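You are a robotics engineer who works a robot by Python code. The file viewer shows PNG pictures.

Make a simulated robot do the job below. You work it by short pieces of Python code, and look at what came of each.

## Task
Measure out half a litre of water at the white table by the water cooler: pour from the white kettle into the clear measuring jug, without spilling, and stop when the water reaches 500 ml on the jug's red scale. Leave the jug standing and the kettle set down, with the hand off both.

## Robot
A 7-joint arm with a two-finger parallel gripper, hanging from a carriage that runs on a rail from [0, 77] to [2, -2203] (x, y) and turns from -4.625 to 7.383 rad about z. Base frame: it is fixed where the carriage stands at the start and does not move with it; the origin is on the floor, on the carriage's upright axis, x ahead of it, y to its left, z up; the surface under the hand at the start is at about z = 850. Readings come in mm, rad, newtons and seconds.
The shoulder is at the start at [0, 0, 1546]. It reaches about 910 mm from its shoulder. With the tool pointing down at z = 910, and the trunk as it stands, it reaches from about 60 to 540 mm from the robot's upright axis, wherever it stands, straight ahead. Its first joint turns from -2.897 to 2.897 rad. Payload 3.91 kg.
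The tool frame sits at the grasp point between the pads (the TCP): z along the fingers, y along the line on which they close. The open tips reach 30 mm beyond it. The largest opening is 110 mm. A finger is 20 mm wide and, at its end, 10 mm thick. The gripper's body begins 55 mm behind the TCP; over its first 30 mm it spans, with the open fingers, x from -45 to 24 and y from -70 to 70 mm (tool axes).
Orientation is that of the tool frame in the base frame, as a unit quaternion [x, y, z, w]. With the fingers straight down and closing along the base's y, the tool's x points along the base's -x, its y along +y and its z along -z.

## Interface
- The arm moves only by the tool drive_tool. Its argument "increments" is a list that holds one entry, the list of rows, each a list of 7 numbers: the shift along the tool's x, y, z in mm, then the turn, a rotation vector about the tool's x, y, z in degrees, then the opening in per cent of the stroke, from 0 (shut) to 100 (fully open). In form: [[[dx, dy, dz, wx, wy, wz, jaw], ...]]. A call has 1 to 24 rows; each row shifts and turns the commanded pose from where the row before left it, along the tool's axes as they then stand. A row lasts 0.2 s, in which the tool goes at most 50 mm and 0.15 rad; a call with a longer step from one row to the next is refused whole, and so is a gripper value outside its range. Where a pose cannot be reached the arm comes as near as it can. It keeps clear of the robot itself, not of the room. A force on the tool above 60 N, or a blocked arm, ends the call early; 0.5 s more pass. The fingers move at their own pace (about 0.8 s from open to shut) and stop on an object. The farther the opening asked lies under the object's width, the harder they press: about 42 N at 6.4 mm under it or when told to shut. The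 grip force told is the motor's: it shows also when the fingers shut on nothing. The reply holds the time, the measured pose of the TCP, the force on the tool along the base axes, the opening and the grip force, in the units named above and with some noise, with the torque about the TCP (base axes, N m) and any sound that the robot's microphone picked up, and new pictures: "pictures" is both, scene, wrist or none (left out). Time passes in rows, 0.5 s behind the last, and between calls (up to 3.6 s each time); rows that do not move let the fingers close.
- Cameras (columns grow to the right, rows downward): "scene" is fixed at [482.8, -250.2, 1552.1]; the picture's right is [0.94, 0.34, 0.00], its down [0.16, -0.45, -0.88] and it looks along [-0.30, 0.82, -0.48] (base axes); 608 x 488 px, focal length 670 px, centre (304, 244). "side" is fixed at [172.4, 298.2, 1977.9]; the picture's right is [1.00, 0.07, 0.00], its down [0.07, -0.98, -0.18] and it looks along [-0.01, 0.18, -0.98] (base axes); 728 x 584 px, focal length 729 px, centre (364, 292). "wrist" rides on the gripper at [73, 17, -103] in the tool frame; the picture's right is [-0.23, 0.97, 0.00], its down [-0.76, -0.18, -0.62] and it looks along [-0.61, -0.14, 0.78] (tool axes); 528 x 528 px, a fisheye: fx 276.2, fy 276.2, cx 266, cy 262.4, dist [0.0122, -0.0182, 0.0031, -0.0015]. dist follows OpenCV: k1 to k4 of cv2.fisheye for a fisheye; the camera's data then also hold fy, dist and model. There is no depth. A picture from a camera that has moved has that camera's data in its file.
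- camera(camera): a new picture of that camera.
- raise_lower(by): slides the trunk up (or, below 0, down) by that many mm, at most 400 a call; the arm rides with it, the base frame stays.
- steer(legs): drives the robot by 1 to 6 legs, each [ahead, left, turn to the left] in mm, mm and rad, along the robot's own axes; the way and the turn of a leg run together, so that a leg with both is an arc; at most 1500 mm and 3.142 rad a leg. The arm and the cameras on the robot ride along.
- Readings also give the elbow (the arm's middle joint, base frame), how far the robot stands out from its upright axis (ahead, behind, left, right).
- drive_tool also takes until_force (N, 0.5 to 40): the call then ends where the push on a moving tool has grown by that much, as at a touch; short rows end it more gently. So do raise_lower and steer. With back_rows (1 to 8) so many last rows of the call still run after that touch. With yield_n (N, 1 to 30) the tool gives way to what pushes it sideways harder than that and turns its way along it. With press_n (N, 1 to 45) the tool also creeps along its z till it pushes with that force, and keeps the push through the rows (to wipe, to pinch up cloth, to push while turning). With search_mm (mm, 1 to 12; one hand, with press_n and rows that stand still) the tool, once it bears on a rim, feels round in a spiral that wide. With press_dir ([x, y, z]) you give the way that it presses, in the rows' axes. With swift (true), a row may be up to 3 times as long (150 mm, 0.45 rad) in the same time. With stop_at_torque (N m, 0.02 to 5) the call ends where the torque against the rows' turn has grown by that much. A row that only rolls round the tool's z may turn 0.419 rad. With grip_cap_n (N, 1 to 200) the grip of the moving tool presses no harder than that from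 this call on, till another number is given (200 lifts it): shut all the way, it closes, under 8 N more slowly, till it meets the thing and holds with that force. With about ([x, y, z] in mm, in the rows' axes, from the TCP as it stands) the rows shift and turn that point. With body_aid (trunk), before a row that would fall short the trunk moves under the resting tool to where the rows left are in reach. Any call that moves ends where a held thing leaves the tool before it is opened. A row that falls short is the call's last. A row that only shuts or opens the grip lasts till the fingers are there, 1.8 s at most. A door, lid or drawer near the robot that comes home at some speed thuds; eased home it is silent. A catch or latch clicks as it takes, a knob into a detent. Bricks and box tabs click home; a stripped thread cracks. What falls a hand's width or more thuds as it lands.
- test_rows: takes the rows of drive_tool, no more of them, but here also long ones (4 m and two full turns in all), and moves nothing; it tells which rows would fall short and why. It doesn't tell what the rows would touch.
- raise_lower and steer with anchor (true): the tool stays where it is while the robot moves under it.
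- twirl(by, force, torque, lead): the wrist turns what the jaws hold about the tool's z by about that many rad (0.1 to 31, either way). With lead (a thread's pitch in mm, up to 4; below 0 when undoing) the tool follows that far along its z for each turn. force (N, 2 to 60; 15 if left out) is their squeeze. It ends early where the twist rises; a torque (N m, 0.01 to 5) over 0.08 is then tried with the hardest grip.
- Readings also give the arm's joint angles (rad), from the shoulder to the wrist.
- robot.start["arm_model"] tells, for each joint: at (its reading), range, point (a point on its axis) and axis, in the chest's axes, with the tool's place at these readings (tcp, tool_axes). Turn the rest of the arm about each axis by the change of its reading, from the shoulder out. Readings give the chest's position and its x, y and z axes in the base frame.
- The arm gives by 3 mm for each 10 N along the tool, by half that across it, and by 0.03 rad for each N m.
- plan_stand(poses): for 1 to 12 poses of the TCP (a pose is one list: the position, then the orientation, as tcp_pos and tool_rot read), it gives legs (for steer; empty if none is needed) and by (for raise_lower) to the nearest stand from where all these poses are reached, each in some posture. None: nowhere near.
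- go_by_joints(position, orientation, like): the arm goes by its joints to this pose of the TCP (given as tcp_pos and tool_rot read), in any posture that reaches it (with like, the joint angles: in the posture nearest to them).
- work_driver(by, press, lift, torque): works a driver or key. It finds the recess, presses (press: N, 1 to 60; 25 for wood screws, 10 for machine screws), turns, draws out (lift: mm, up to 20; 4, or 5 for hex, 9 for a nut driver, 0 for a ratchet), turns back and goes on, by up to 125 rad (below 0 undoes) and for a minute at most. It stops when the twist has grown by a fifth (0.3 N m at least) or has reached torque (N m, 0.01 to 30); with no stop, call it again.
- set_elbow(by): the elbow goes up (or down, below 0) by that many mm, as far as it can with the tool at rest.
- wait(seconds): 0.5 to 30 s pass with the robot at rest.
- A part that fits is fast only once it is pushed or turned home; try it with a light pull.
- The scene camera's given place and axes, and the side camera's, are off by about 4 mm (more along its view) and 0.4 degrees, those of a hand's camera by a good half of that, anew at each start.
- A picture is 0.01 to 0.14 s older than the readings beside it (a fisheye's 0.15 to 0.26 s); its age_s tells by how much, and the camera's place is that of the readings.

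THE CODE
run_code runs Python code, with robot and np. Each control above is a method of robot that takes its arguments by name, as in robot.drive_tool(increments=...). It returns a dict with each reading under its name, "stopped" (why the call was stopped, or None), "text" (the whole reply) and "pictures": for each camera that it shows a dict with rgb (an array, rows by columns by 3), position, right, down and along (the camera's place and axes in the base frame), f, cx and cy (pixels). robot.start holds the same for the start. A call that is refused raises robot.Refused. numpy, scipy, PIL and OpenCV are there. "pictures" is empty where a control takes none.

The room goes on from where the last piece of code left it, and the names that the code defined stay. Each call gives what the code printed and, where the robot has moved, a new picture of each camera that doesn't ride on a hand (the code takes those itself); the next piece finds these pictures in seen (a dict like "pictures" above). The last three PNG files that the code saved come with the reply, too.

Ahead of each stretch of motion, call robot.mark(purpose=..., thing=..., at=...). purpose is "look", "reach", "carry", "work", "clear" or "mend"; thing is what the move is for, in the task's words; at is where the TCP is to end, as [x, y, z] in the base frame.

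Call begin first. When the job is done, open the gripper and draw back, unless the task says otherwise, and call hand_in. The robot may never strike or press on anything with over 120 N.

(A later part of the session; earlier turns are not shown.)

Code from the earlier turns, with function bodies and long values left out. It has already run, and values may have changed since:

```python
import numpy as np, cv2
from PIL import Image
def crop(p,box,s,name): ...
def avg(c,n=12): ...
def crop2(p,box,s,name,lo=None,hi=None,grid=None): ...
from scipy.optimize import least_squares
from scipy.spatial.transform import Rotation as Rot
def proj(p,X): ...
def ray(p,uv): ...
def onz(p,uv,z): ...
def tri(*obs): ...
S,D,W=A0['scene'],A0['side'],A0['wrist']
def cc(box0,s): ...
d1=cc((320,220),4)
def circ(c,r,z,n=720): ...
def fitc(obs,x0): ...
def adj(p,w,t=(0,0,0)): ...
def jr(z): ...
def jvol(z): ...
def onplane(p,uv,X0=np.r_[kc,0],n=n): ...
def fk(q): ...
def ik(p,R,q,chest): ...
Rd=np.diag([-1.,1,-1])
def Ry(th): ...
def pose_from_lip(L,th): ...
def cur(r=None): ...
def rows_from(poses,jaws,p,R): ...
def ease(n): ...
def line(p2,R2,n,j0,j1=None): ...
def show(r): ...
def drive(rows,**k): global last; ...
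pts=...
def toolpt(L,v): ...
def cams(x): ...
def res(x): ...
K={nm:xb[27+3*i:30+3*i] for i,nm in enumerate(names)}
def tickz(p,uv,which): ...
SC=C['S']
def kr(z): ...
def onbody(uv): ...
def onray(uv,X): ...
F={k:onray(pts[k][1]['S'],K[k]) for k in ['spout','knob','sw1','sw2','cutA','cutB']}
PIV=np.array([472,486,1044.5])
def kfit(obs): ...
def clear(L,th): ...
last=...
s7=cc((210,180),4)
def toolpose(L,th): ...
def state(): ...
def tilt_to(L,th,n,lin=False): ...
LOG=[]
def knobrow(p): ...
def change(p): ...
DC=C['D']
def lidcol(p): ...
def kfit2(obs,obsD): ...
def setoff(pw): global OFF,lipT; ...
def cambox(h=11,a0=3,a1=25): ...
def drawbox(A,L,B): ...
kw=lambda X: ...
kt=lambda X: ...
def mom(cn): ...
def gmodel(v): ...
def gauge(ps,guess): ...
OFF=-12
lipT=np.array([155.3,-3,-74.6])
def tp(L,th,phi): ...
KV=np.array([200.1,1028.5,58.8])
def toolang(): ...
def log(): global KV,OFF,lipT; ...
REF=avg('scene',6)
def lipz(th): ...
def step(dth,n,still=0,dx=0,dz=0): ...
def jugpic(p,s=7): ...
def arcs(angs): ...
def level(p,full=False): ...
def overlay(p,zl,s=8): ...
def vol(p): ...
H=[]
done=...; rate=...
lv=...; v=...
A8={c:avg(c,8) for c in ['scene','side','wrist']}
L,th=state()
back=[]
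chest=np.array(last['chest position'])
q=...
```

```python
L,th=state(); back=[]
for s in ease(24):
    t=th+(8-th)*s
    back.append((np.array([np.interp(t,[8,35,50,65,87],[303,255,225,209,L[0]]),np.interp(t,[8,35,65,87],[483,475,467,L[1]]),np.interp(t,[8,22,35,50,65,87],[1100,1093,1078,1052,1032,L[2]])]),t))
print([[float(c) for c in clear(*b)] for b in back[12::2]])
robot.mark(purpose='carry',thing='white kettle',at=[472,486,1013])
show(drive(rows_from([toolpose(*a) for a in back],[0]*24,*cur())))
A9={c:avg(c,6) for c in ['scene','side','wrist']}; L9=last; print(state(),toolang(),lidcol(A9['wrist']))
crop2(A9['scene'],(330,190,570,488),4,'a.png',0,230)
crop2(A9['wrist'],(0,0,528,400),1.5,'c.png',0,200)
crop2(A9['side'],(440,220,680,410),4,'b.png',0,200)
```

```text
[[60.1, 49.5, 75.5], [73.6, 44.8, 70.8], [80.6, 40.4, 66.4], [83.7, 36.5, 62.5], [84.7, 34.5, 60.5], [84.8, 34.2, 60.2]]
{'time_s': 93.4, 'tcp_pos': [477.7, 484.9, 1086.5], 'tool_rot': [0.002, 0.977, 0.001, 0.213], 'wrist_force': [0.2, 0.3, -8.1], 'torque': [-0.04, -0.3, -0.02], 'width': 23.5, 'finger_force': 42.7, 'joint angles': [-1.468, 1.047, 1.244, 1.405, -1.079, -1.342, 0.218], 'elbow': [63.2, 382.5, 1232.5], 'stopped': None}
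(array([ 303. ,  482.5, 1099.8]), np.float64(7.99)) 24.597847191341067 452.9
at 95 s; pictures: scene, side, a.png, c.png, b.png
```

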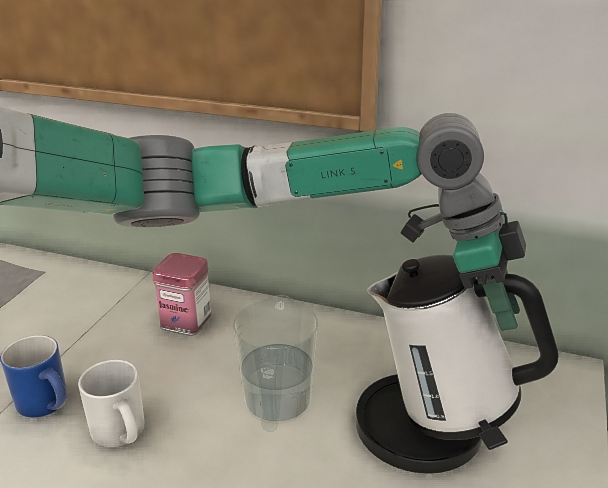

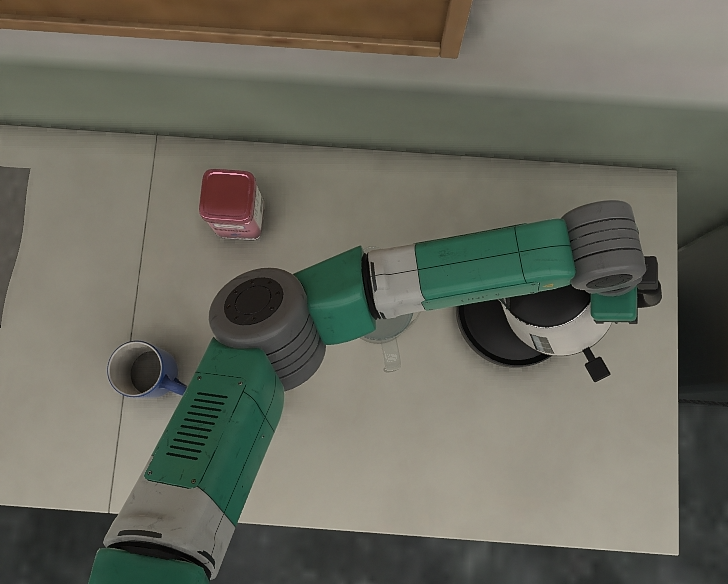

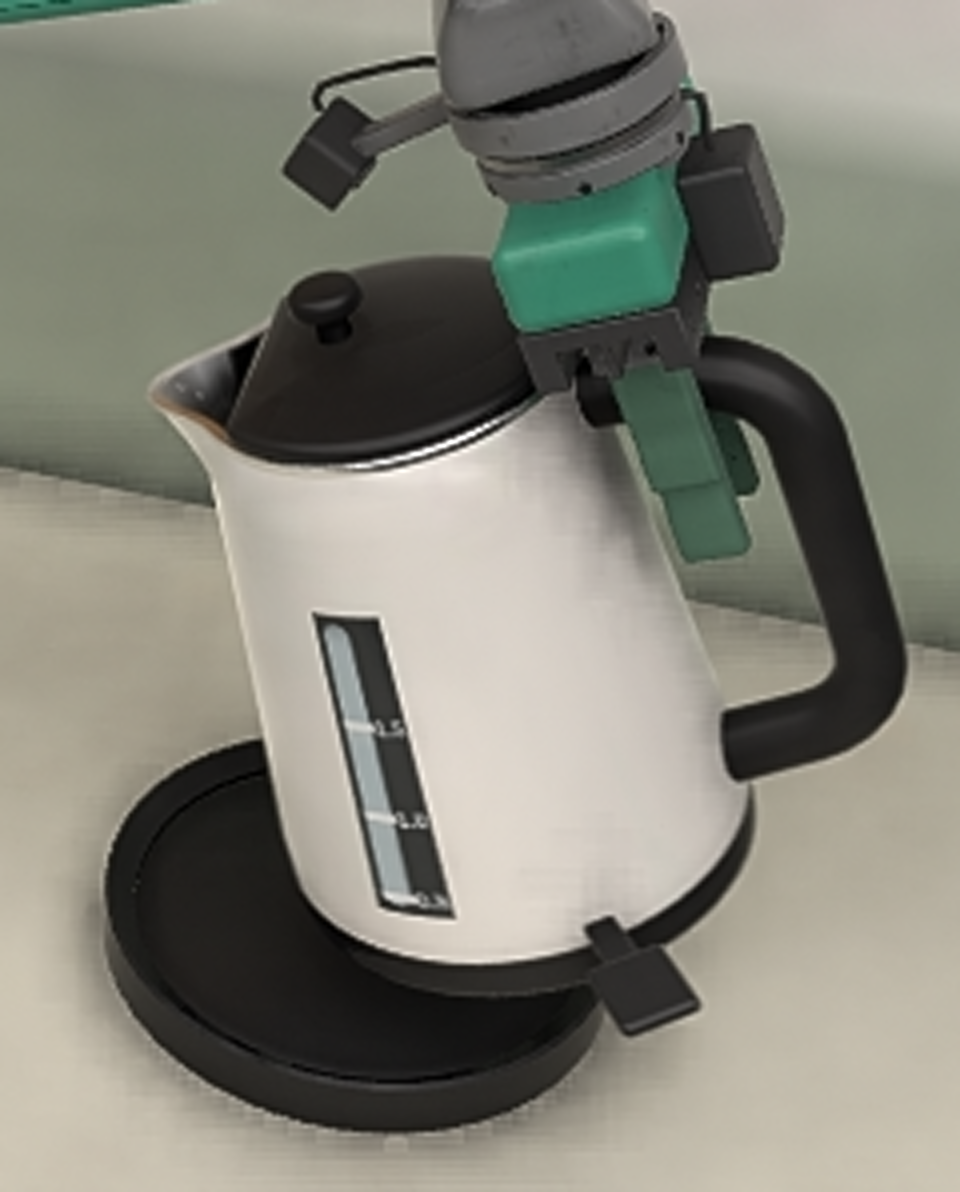

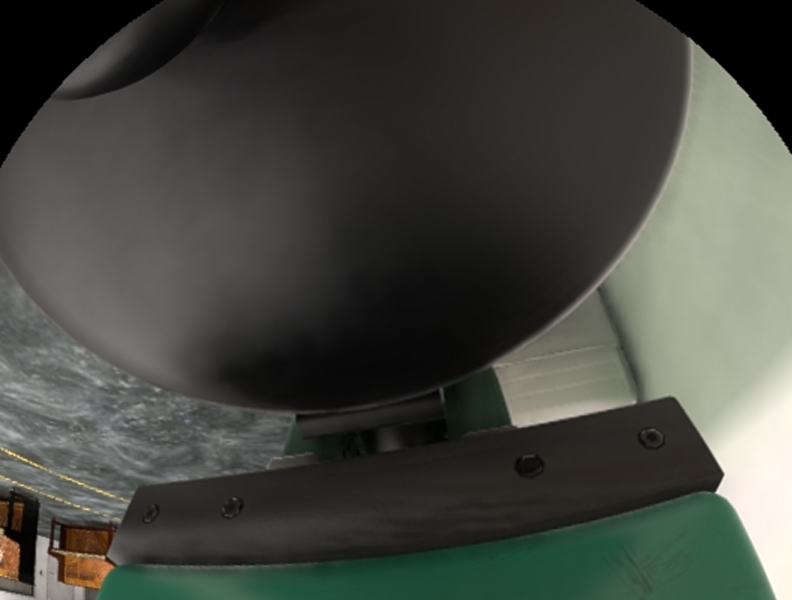

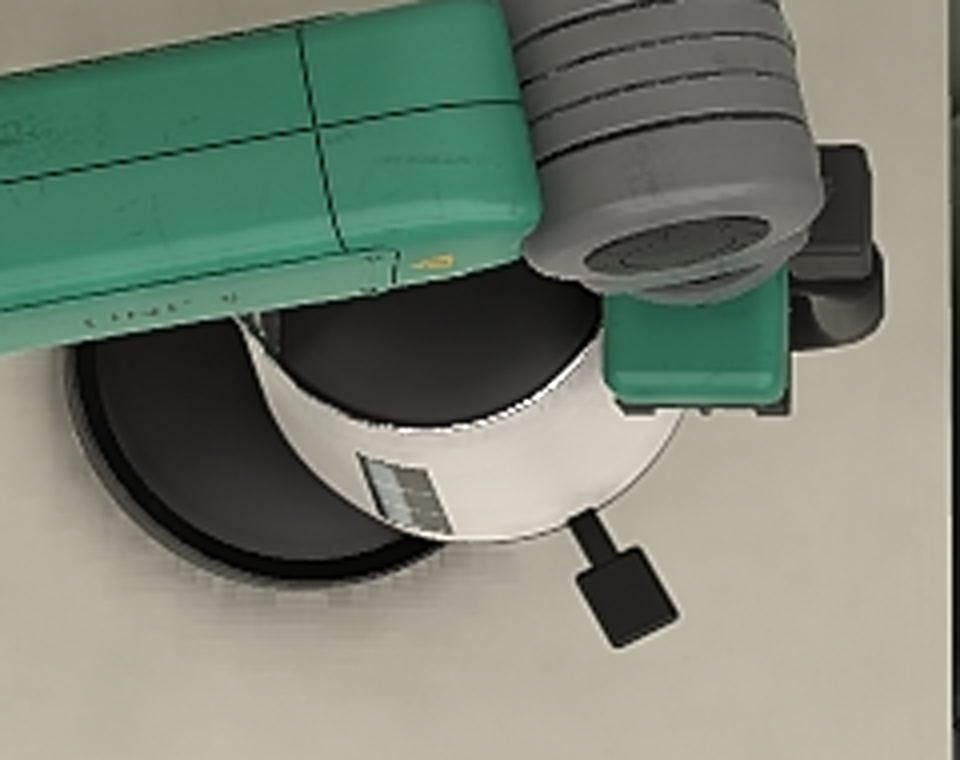

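```python
s9=cc((330,190),4); d9=cc((440,220),4)
for i,u in enumerate([(791,463),(854,482),(715,528),(786,547)]): pts['g%d'%i]=(None,{'D':d1(*u)}); K['g%d'%i]=F['g%d'%i]
def kfit3(obs,obsD,th0):
    FD={k:DC['position']+ray(DC,pts[k][1]['D'])*((K[k]-DC['position'])@ray(DC,pts[k][1]['D'])) for k in obsD}
    pv=toolpt(last,[3,-1,-26])
    def f(x):
        R=Rot.from_rotvec(x[:3]).as_matrix()
        return np.r_[np.concatenate([proj(SC,PIV+x[3:]+R@(F[k]-PIV))[0]-u for k,u in obs.items()]+[proj(DC,PIV+x[3:]+R@(FD[k]-PIV))[0]-u for k,u in obsD.items()])/.5,(PIV+x[3:]-pv)/[8,1,8]]
    return least_squares(f,np.r_[0,-np.radians(th0),0,pv-PIV],x_scale=[.01]*3+[1]*3)
r=kfit3({'spout':s9(147,395),'knob':s9(326,293),'sw1':s9(628,1033),'sw2':s9(701,1007),'cutB':s9(227,426),'g0':s9(311,613),'g1':s9(382,618),'g2':s9(380,912),'g3':s9(456,920)},{'sw1':d9(615,649),'sw2':d9(681,616),'g0':d9(357,454),'g1':d9(427,470),'g3':d9(453,535)},20)
print(np.degrees(r.x[:3]).round(1),r.x[3:].round(1),r.fun.round(1))
Rk=Rot.from_rotvec(r.x[:3]).as_matrix(); p,R=cur()
print('lip',kw(K['spout']),'hinge',kt([452.3,486,1064.6]),'piv',kt(PIV),'wall',kt([459,486,990]),'low',kw([313,486,864]))
print('recess',fitc([(SC,[s9(*u) for u in [(137,890),(165,825),(220,780),(260,768),(170,985),(260,1052),(370,1080),(470,1068)]]+[s7(*u) for u in [(1000,870),(1062,980)]]),(DC,[d9(*u) for u in [(96,380),(130,470),(200,535),(290,561),(380,548)]])],[391,486,872,80]))
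print('outer',fitc([(SC,[s9(*u) for u in [(105,880),(140,805),(200,760),(250,742),(140,990),(250,1072),(370,1102),(480,1090)]]+[s7(*u) for u in [(1020,850),(1096,975)]]),(DC,[d9(*u) for u in [(73,380),(110,480),(190,555),(290,583),(390,568)]])],[391,486,872,90]))
```

```text
[  1.4 -18.6   0.7] [-8.2 -0.2 61.7] [ 2.5 -0.4 -0.8 -0.6 -0.2 -1.9  0.2 -1.7  0.9  5.   1.9  0.2 -1.3 -0.9
 -0.2 -0.9  0.8 -0.9 -1.1  1.1 -1.9  0.2  0.8  0.7 -1.   0.9 -0.4  1.5
 -0.   1.9 -0.3]
lip [ 307.21730907  484.23162312 1067.70428371] hinge [ 21.9   0.2 -45.7] piv [  4.4   0.9 -23.7] wall [23.   2.  29.1] low [370.73452996 489.04197485 884.43770202]
recess (array([390.7, 483.9, 866.5,  79.3]), array([ 0.9,  0.7, -0.7, -0.4,  0.5,  0. , -0.4, -0.1,  0.2,  0. , -0.3,
       -0.6, -0.6,  0.1,  0.3]))
outer (array([390.7, 487.5, 865.8,  91.1]), array([ 0.3,  0.1, -0.6, -1. , -0.1, -0.5, -0.7, -0. ,  0.2,  0.3,  1.2,
        0.1, -0.5,  0.1,  0.5]))
at 95 s; pictures: none, as the robot has not moved
```

```python
pivT=np.array([4.4,0.9,-23.0]); pv0=toolpt(last,pivT); a0=toolang(); PS=[]
for s in ease(14):
    a=a0+(-9-a0)*s; pv=pv0+(np.array([472,486,1066])-pv0)*np.array([s,s,s**3]); Rt=Ry(a)@Rd; PS.append((pv-Rt@pivT,Rt))
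rows=rows_from(PS,[0]*14,*cur()); t=robot.test_rows(increments=[rows+[[0,0,25,0,0,0,0]]])['text']; print(t)
if 'every row' in t:
    show(drive(rows))
    A10={c:avg(c,6) for c in ['scene','side','wrist']}; L10=last; print(toolang())
    crop2(A10['scene'],(330,190,570,488),4,'a.png',0,230)
    crop2(A10['wrist'],(0,0,528,400),1.5,'c.png',0,200)
    crop2(A10['side'],(440,220,680,410),4,'b.png',0,200)
```

```text
every row is in reach
{'time_s': 100.4, 'tcp_pos': [475.2, 485.4, 1041.9], 'tool_rot': [0.001, 0.997, 0.0, -0.082], 'wrist_force': [0.0, -0.3, -9.2], 'torque': [0.0, -0.39, 0.02], 'width': 23.9, 'finger_force': 42.1, 'joint angles': [-1.077, 1.222, 1.326, 0.813, -1.105, -1.658, 0.297], 'elbow': [188.4, 353.1, 1285.1], 'stopped': None}
-9.403607275325474
at 102 s; pictures: scene, side, a.png, c.png, b.png
```

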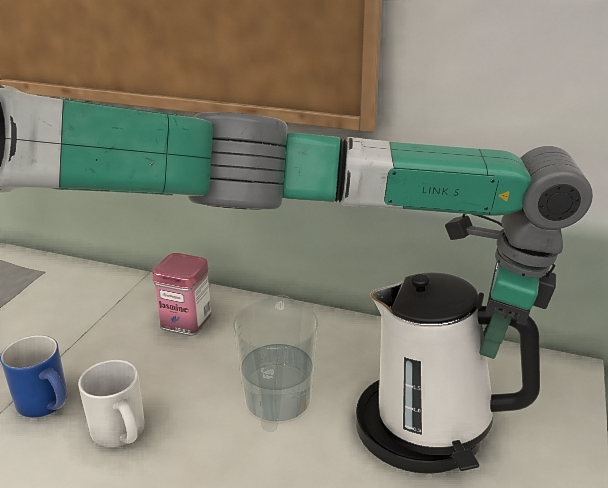

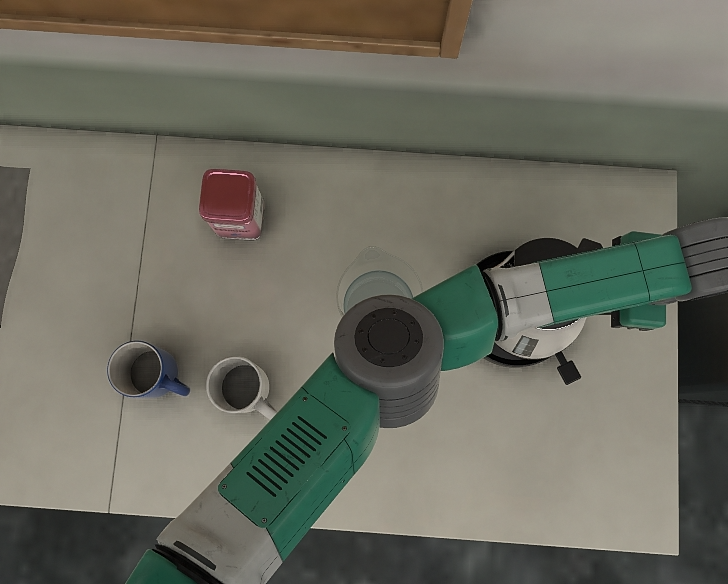

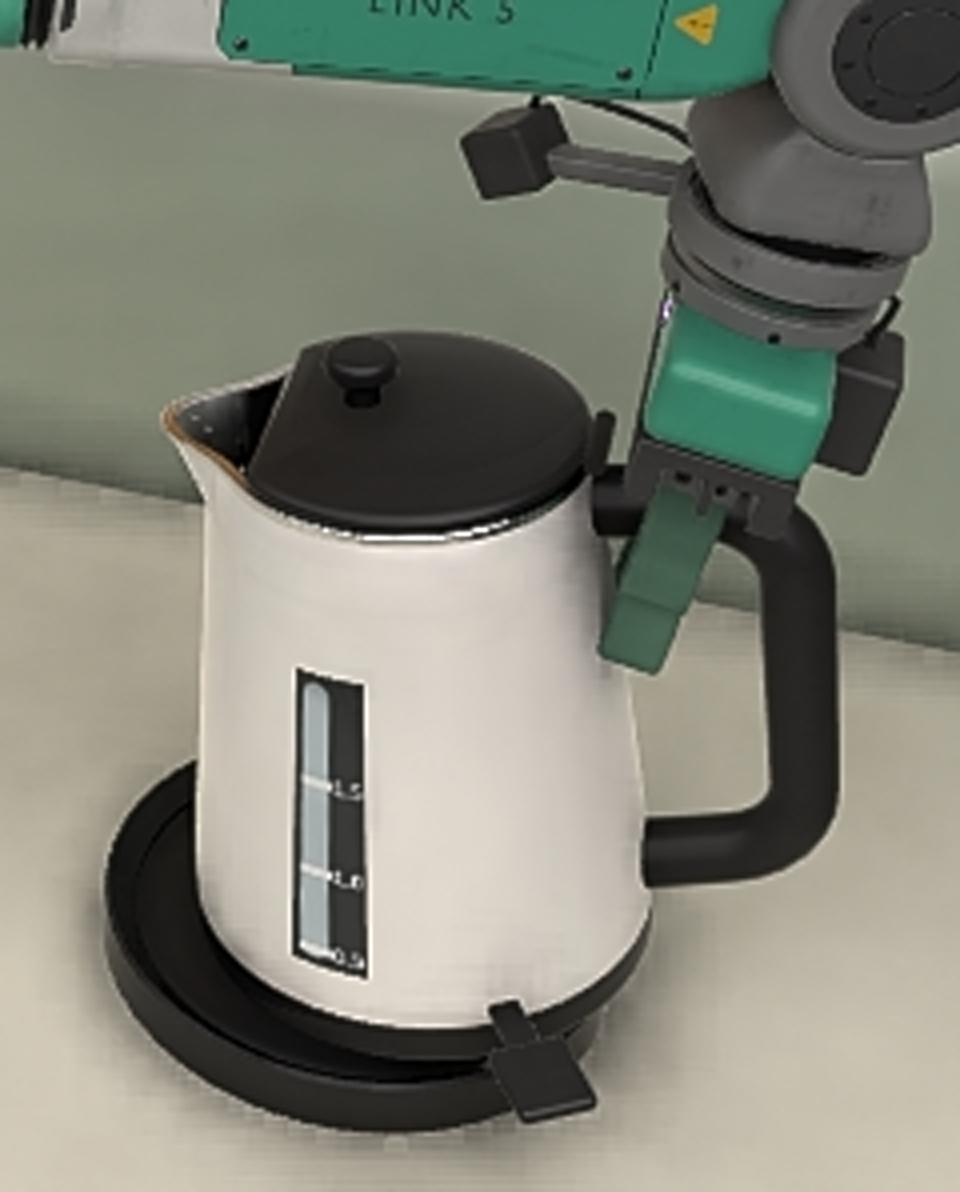

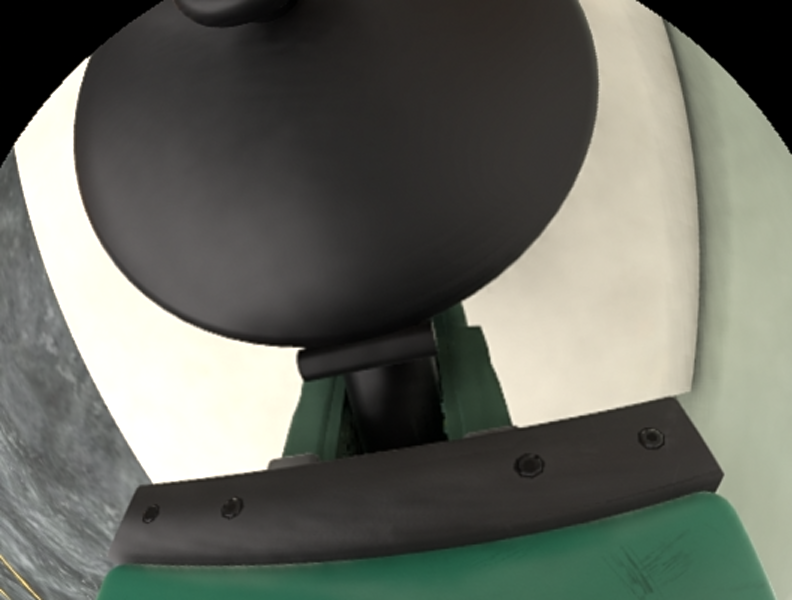

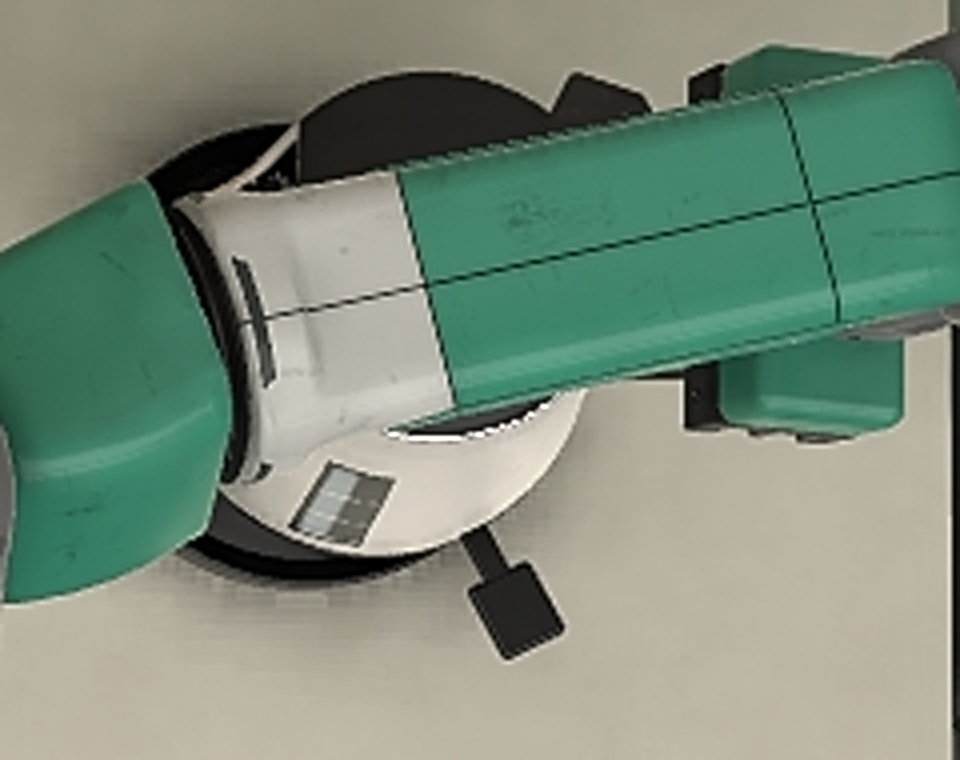

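```python
F['hingeA']=onray(pts['hingeA'][1]['S'],K['hingeA'])
r=kfit3({'spout':s9(161,417),'knob':s9(363,360),'sw1':s9(526,1117),'sw2':s9(598,1104),'cutA':s9(304,350),'cutB':s9(245,481),'hingeA':s9(604,415),'g0':s9(296,667),'g1':s9(365,685),'g2':s9(293,954),'g3':s9(369,979)},{'sw1':d9(507,661),'sw2':d9(566,630),'g0':d9(329,461),'g1':d9(396,480),'g2':d9(288,527),'g3':d9(360,547),'cutA':d9(300,122)},6)
print(np.degrees(r.x[:3]).round(1),r.x[3:].round(1),r.fun.round(1))
Rk=Rot.from_rotvec(r.x[:3]).as_matrix(); p,R=cur()
FOOT=np.array([391,485.7,862.])
print('foot',kw(FOOT)-FOOT,'front',kw(FOOT-[78,0,0])-FOOT+[78,0,0],'piv',kt(PIV),'wall',kt([459,486,990]))
footT=R.T@(kw(FOOT)-p); Rf=Rk.T@R; print(np.degrees(Rot.from_matrix(Rf@Rd.T).as_rotvec()))
PS=[(FOOT+[0,0,14]-Rf@footT,Rf),(FOOT+[0,0,-3]-Rf@footT,Rf)]
print([x[0].round(1) for x in PS],robot.test_rows(increments=[rows_from(PS,[0]*2,p,R)])['text'])
q=np.array(last['joint angles'])
for a in PS: q,e=ik(*a,q,chest); print(q.round(2),e)
```

```text
[ 0.3 -7.  -0.4] [ 0.6 -0.7 18.4] [ 1.9  1.7 -0.8 -1.4 -1.1 -0.1 -0.6 -0.4 -0.4 -1.4  0.7  0.9 -0.2 -0.4
  0.4  0.9 -1.4 -0.3 -0.2  1.   0.4 -0.5 -0.5 -0.   0.4 -0.3  0.8  0.3
 -0.4  0.1  0.4  0.5  0.6 -0.1  0.5  0.  -0.5  0.9 -0.6]
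foot [23.36597983  0.75154103  9.95860267] front [23.94247849  1.26357475  0.50665779] piv [  6.   -0.1 -20.3] wall [ 3.1  0.3 35.6]
[-0.33594071 16.36440132  0.21925861]
[array([ 472. ,  486. , 1037.3]), array([ 472. ,  486. , 1020.3])] every row is in reach
[-0.95  1.26  1.34  0.59 -1.11 -1.7   0.37] 5.9352522042658685e-05
[-0.92  1.24  1.34  0.52 -1.11 -1.66  0.4 ] 2.395616275115532e-05
at 103 s; pictures: scene, side
```

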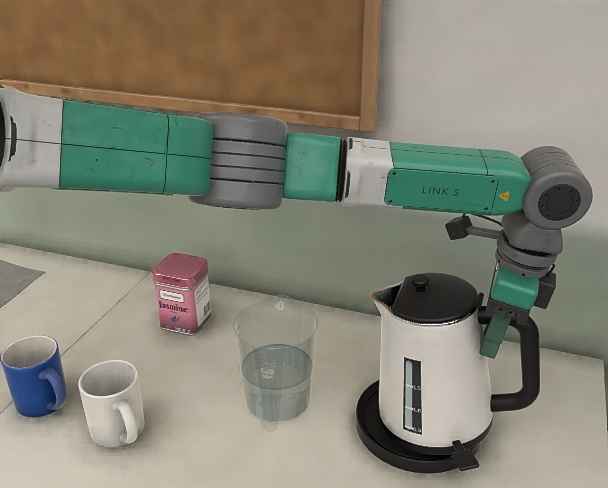

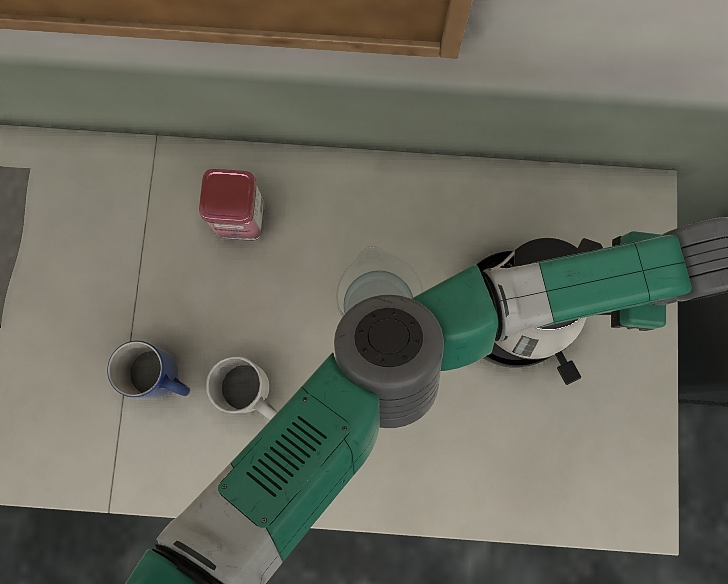

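```python
show(drive(line(PS[0][0]+[0,0,1],Rf,6,0)))
A11={c:avg(c,6) for c in ['scene','side','wrist']}; L11=last; print(toolang())
crop2(A11['scene'],(330,190,570,488),4,'a.png',0,230)
crop2(A11['wrist'],(0,0,528,400),1.5,'c.png',0,200)
crop2(A11['side'],(440,220,680,410),4,'b.png',0,200)
```

```text
{'time_s': 104.4, 'tcp_pos': [473.8, 485.9, 1039.3], 'tool_rot': [-0.003, 0.99, -0.004, -0.139], 'wrist_force': [-0.2, 0.6, -9.0], 'torque': [0.02, -0.48, -0.01], 'width': 23.9, 'finger_force': 42.0, 'joint angles': [-0.955, 1.258, 1.335, 0.595, -1.11, -1.703, 0.37], 'elbow': [223.1, 329.5, 1298.3], 'stopped': None}
-15.9834156561342
at 106 s; pictures: scene, side, a.png, c.png, b.png
```

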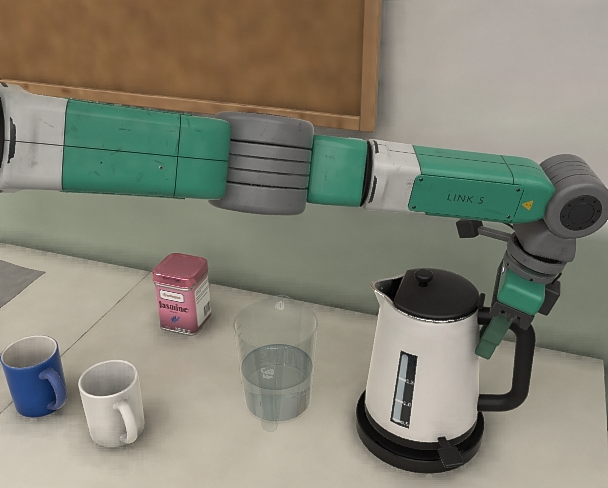

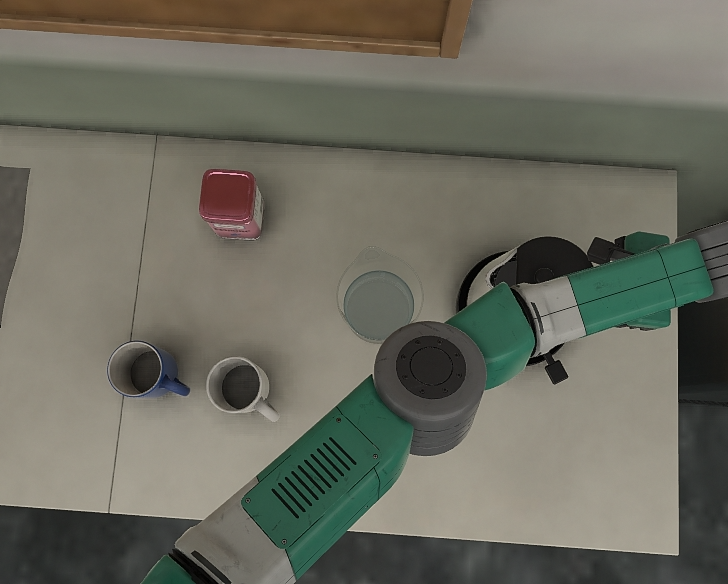

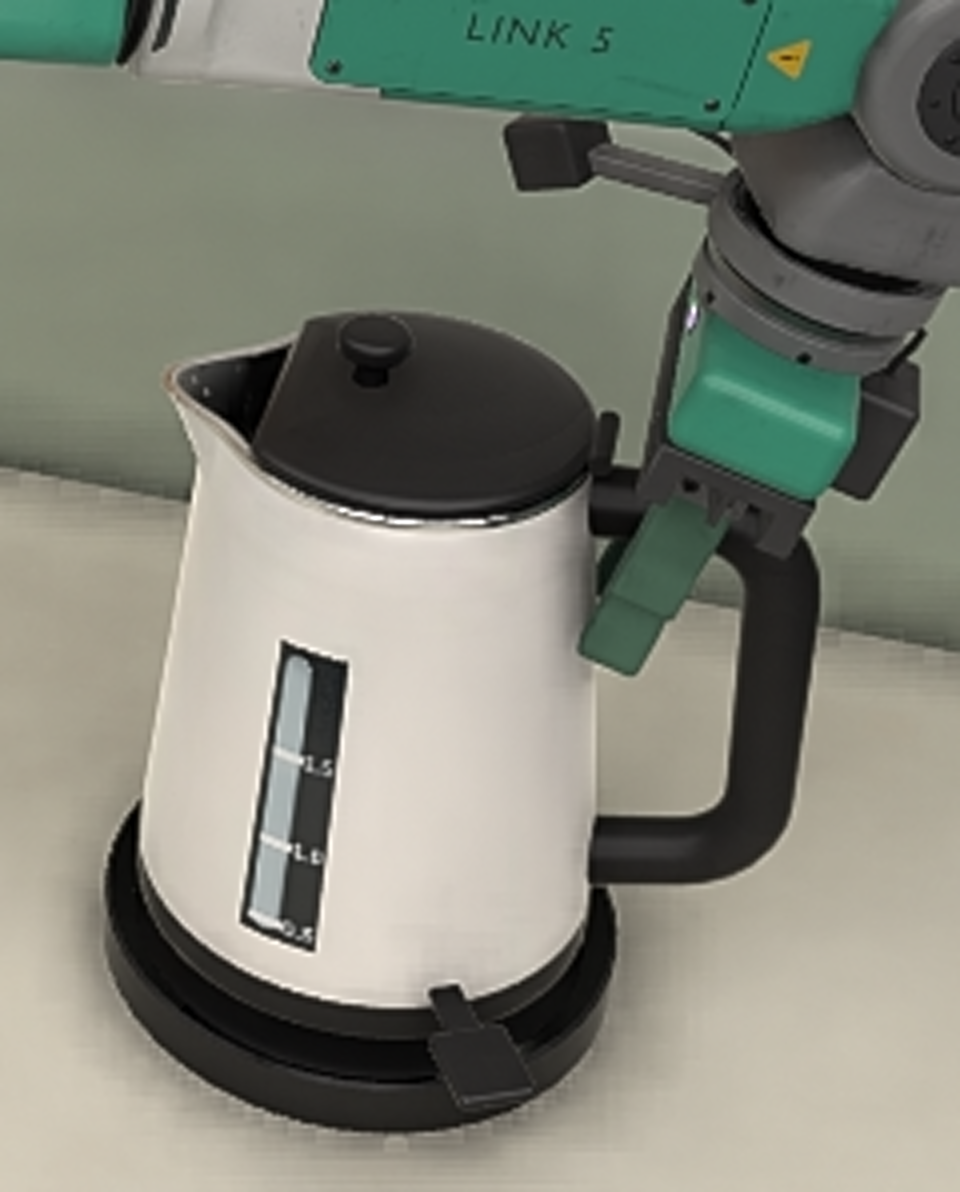

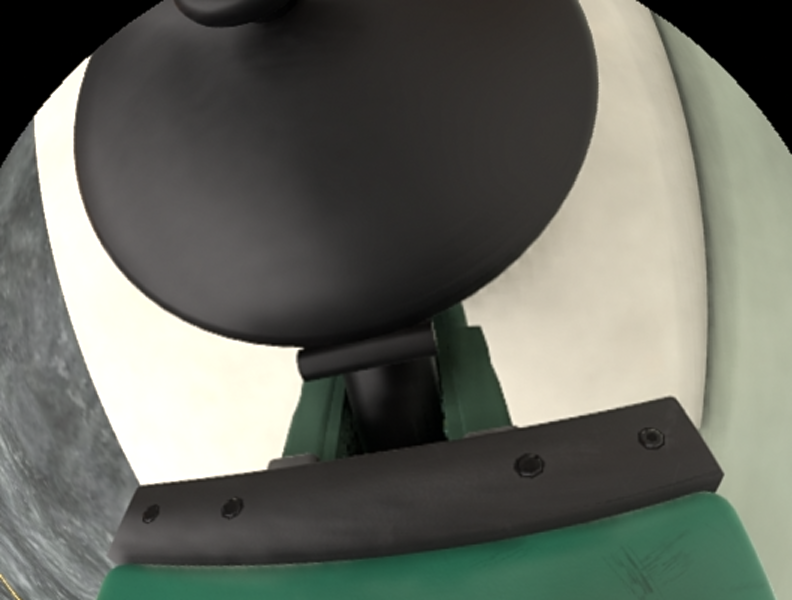

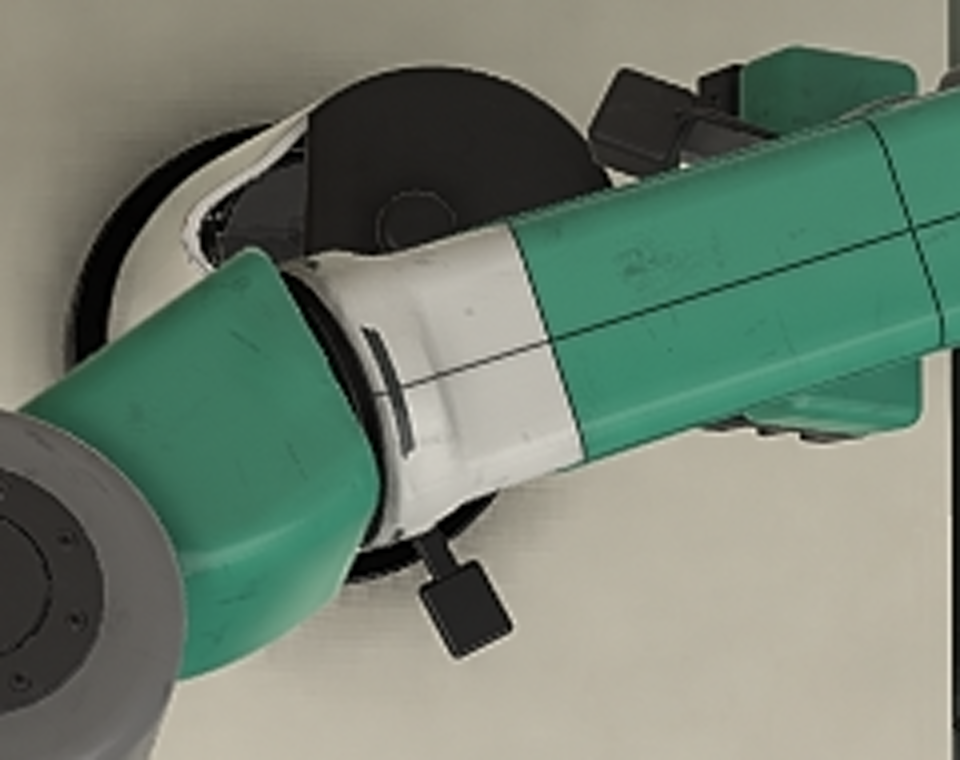

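```python
r=kfit3({'spout':s9(163,378),'knob':s9(376,338),'sw1':s9(461,1104),'sw2':s9(534,1096),'cutA':s9(306,320),'cutB':s9(250,451),'hingeA':s9(610,415),'g0':s9(282,639),'g1':s9(349,662),'g2':s9(239,921),'g3':s9(316,953)},{'sw1':d9(455,660),'sw2':d9(514,627),'cutA':d9(309,114),'spout':d9(183,238),'knob':d9(416,226)},0)
print(np.degrees(r.x[:3]).round(1),r.x[3:].round(1),np.abs(r.fun).max())
Rk=Rot.from_rotvec(r.x[:3]).as_matrix(); p,R=cur(); e=kw(FOOT)-FOOT; print(e)
if np.hypot(*e[:2])<6:
    steps=[[-e[0]*.5,-e[1]*.5,-2],[-e[0]*.5,-e[1]*.5,-3]]+[[0,0,-(e[2]-5+5)/8]]*8
    show(drive([[float(v) for v in R.T@np.array(s)]+[0,0,0,0] for s in steps],until_force=8)); print(last['text'].split('\n')[-2:])
    A12={c:avg(c,6) for c in ['scene','side','wrist']}
    Image.fromarray(np.hstack([crop2(p_,(345,260,545,488),4,None,0,230) for p_ in (S,A12['scene'])])).save('a.png')
    Image.fromarray(np.hstack([crop2(p_,(445,225,645,400),4,None,0,200) for p_ in (D,A12['side'])])).save('b.png')
```

```text
[-0.3 -0.3 -0.2] [-0.2 -0.1 15.5] 1.2517392833567555
[ 0.60563689 -0.63880819 15.14525142]
{'time_s': 108.8, 'tcp_pos': [472.4, 486.2, 1023.1], 'tool_rot': [-0.003, 0.99, -0.003, -0.142], 'wrist_force': [0.2, -1.2, -6.9], 'torque': [0.07, -0.45, -0.04], 'width': 23.9, 'finger_force': 42.0, 'joint angles': [-0.916, 1.246, 1.33, 0.515, -1.098, -1.669, 0.401], 'elbow': [234.7, 321.5, 1292.0], 'stopped': "stopped in row 10: the force on the tool changed by as much as was asked; the commanded pose now lies on the row's line, as far along as the tool got"}
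['chest axes: [[1.0, 0.0022, -0.0003], [-0.0022, 1.0, -0.0003], [0.0003, 0.0003, 1.0]]', "stopped in row 10: the force on the tool changed by as much as was asked; the commanded pose now lies on the row's line, as far along as the tool got"]
at 110 s; pictures: scene, side, a.png, b.png
```

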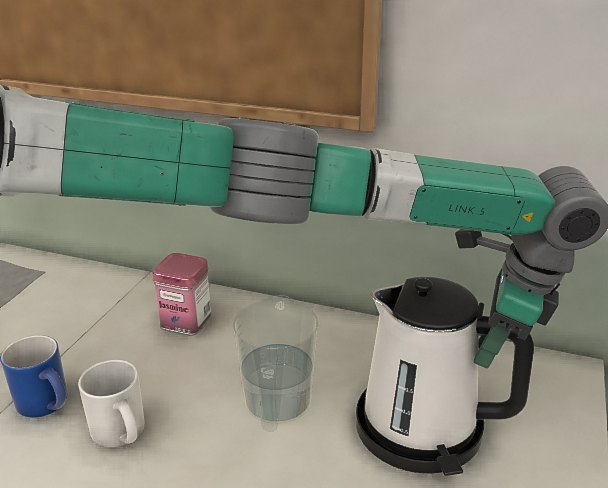

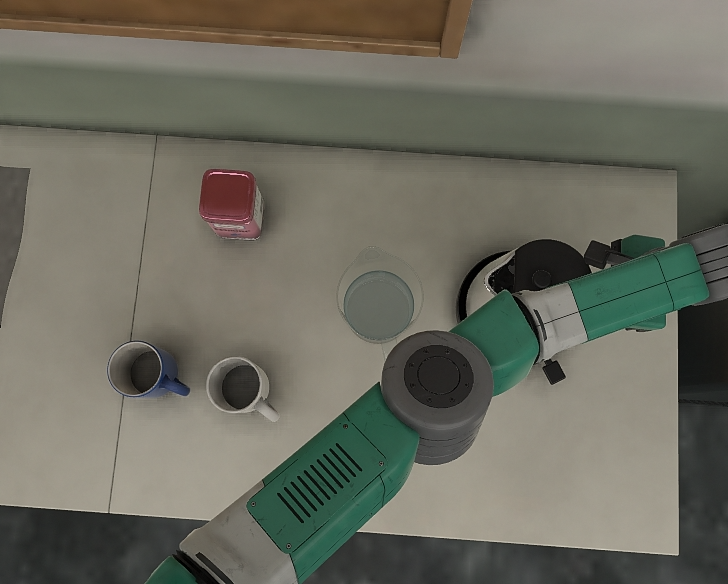

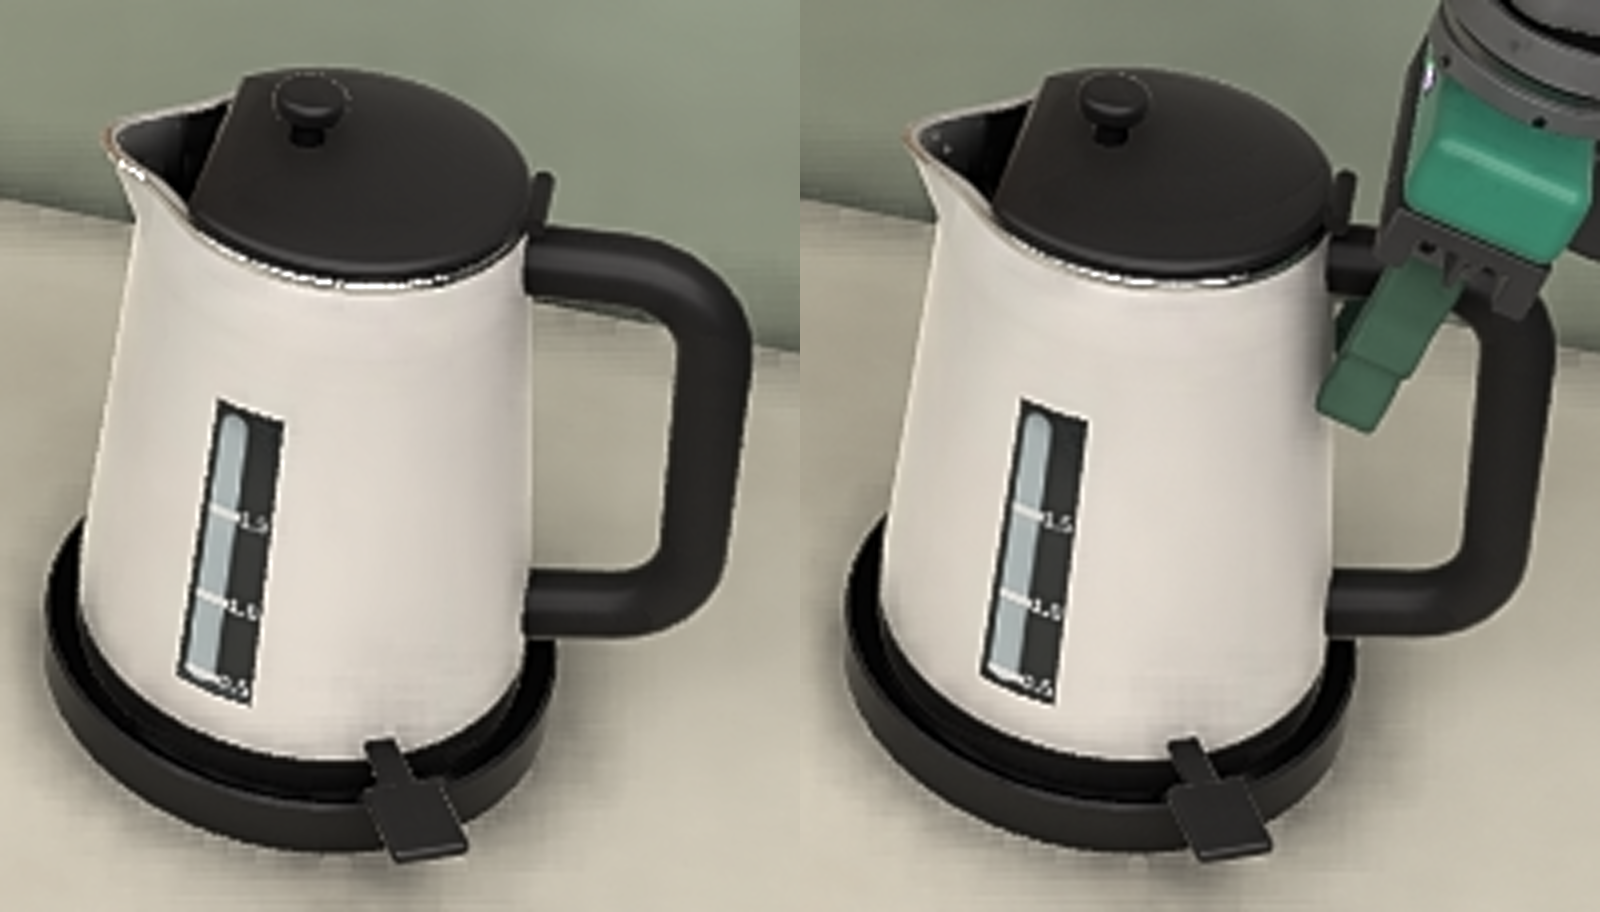

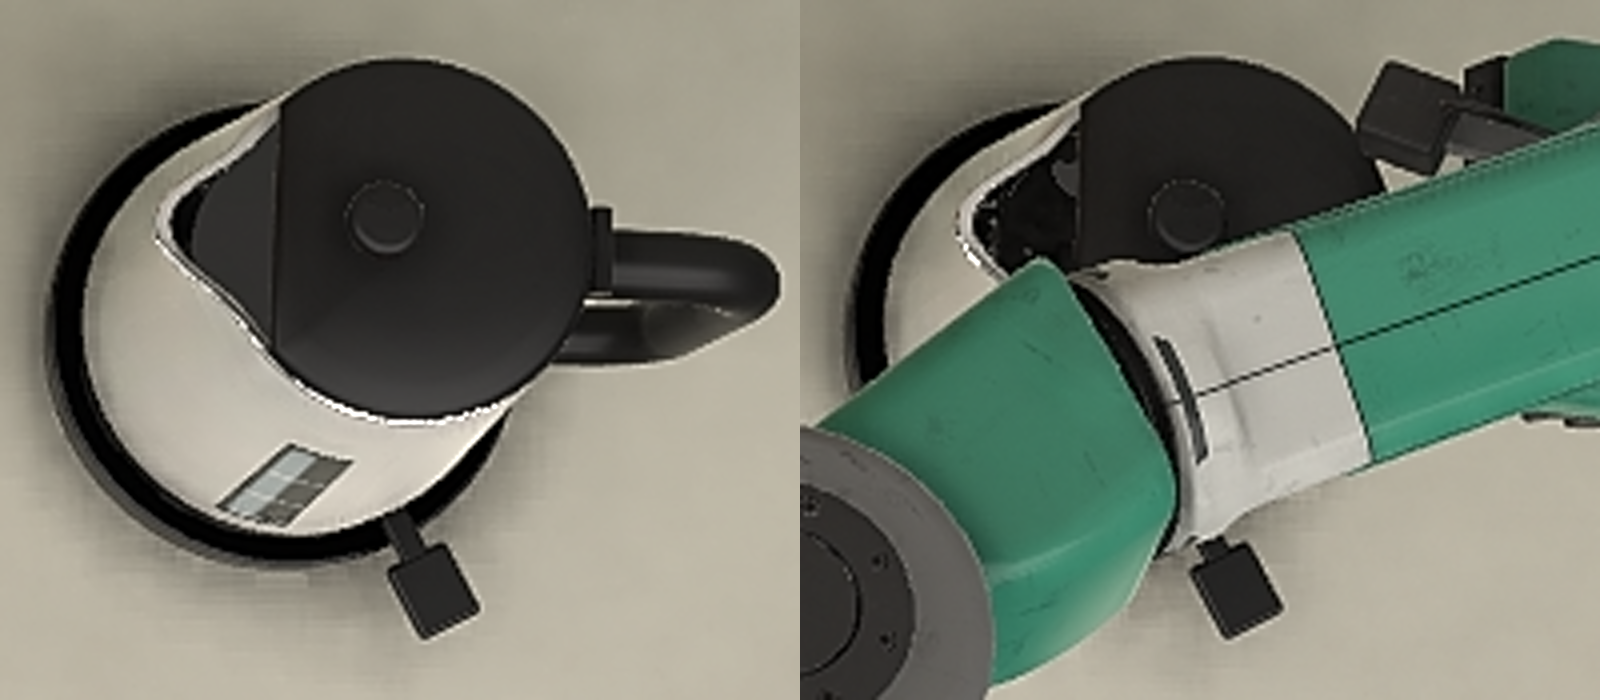

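```python
robot.mark(purpose='clear',thing='white kettle',at=[480,486,1200])
rows=[[0,0,0,0,0,0,55]]+line([480,486,1200],Rd,10,55,100)
print(robot.test_rows(increments=[rows])['text'])
show(drive(rows))
A13={c:avg(c,10) for c in ['scene','side','wrist']}
print(vol(A13['scene']))
Image.fromarray(np.vstack([crop2(p_,(0,240,608,488),2.5,None,0,230) for p_ in (S,A13['scene'])])).save('a.png')
crop2({'f32':A13['scene']['f32']-S['f32']},(0,240,608,488),2.5,'b.png',-30,30)
crop2({'f32':A13['side']['f32']-D['f32']},(80,150,700,560),2.2,'c.png',-30,30)
```

```text
every row is in reach
{'time_s': 113.1, 'tcp_pos': [477.4, 485.1, 1200.0], 'tool_rot': [-0.002, 1.0, 0.0, 0.001], 'wrist_force': [-0.9, 0.1, 0.1], 'torque': [-0.05, 0.03, -0.06], 'width': 108.7, 'finger_force': 0.1, 'joint angles': [-1.216, 1.342, 1.157, 1.134, -1.178, -1.831, 0.182], 'elbow': [154.0, 390.0, 1328.3], 'stopped': None}
(501.0, [(916.75, 498, 0.26), (917.5, 504, 0.18)])
at 116 s; pictures: scene, side, a.png, b.png, c.png
```

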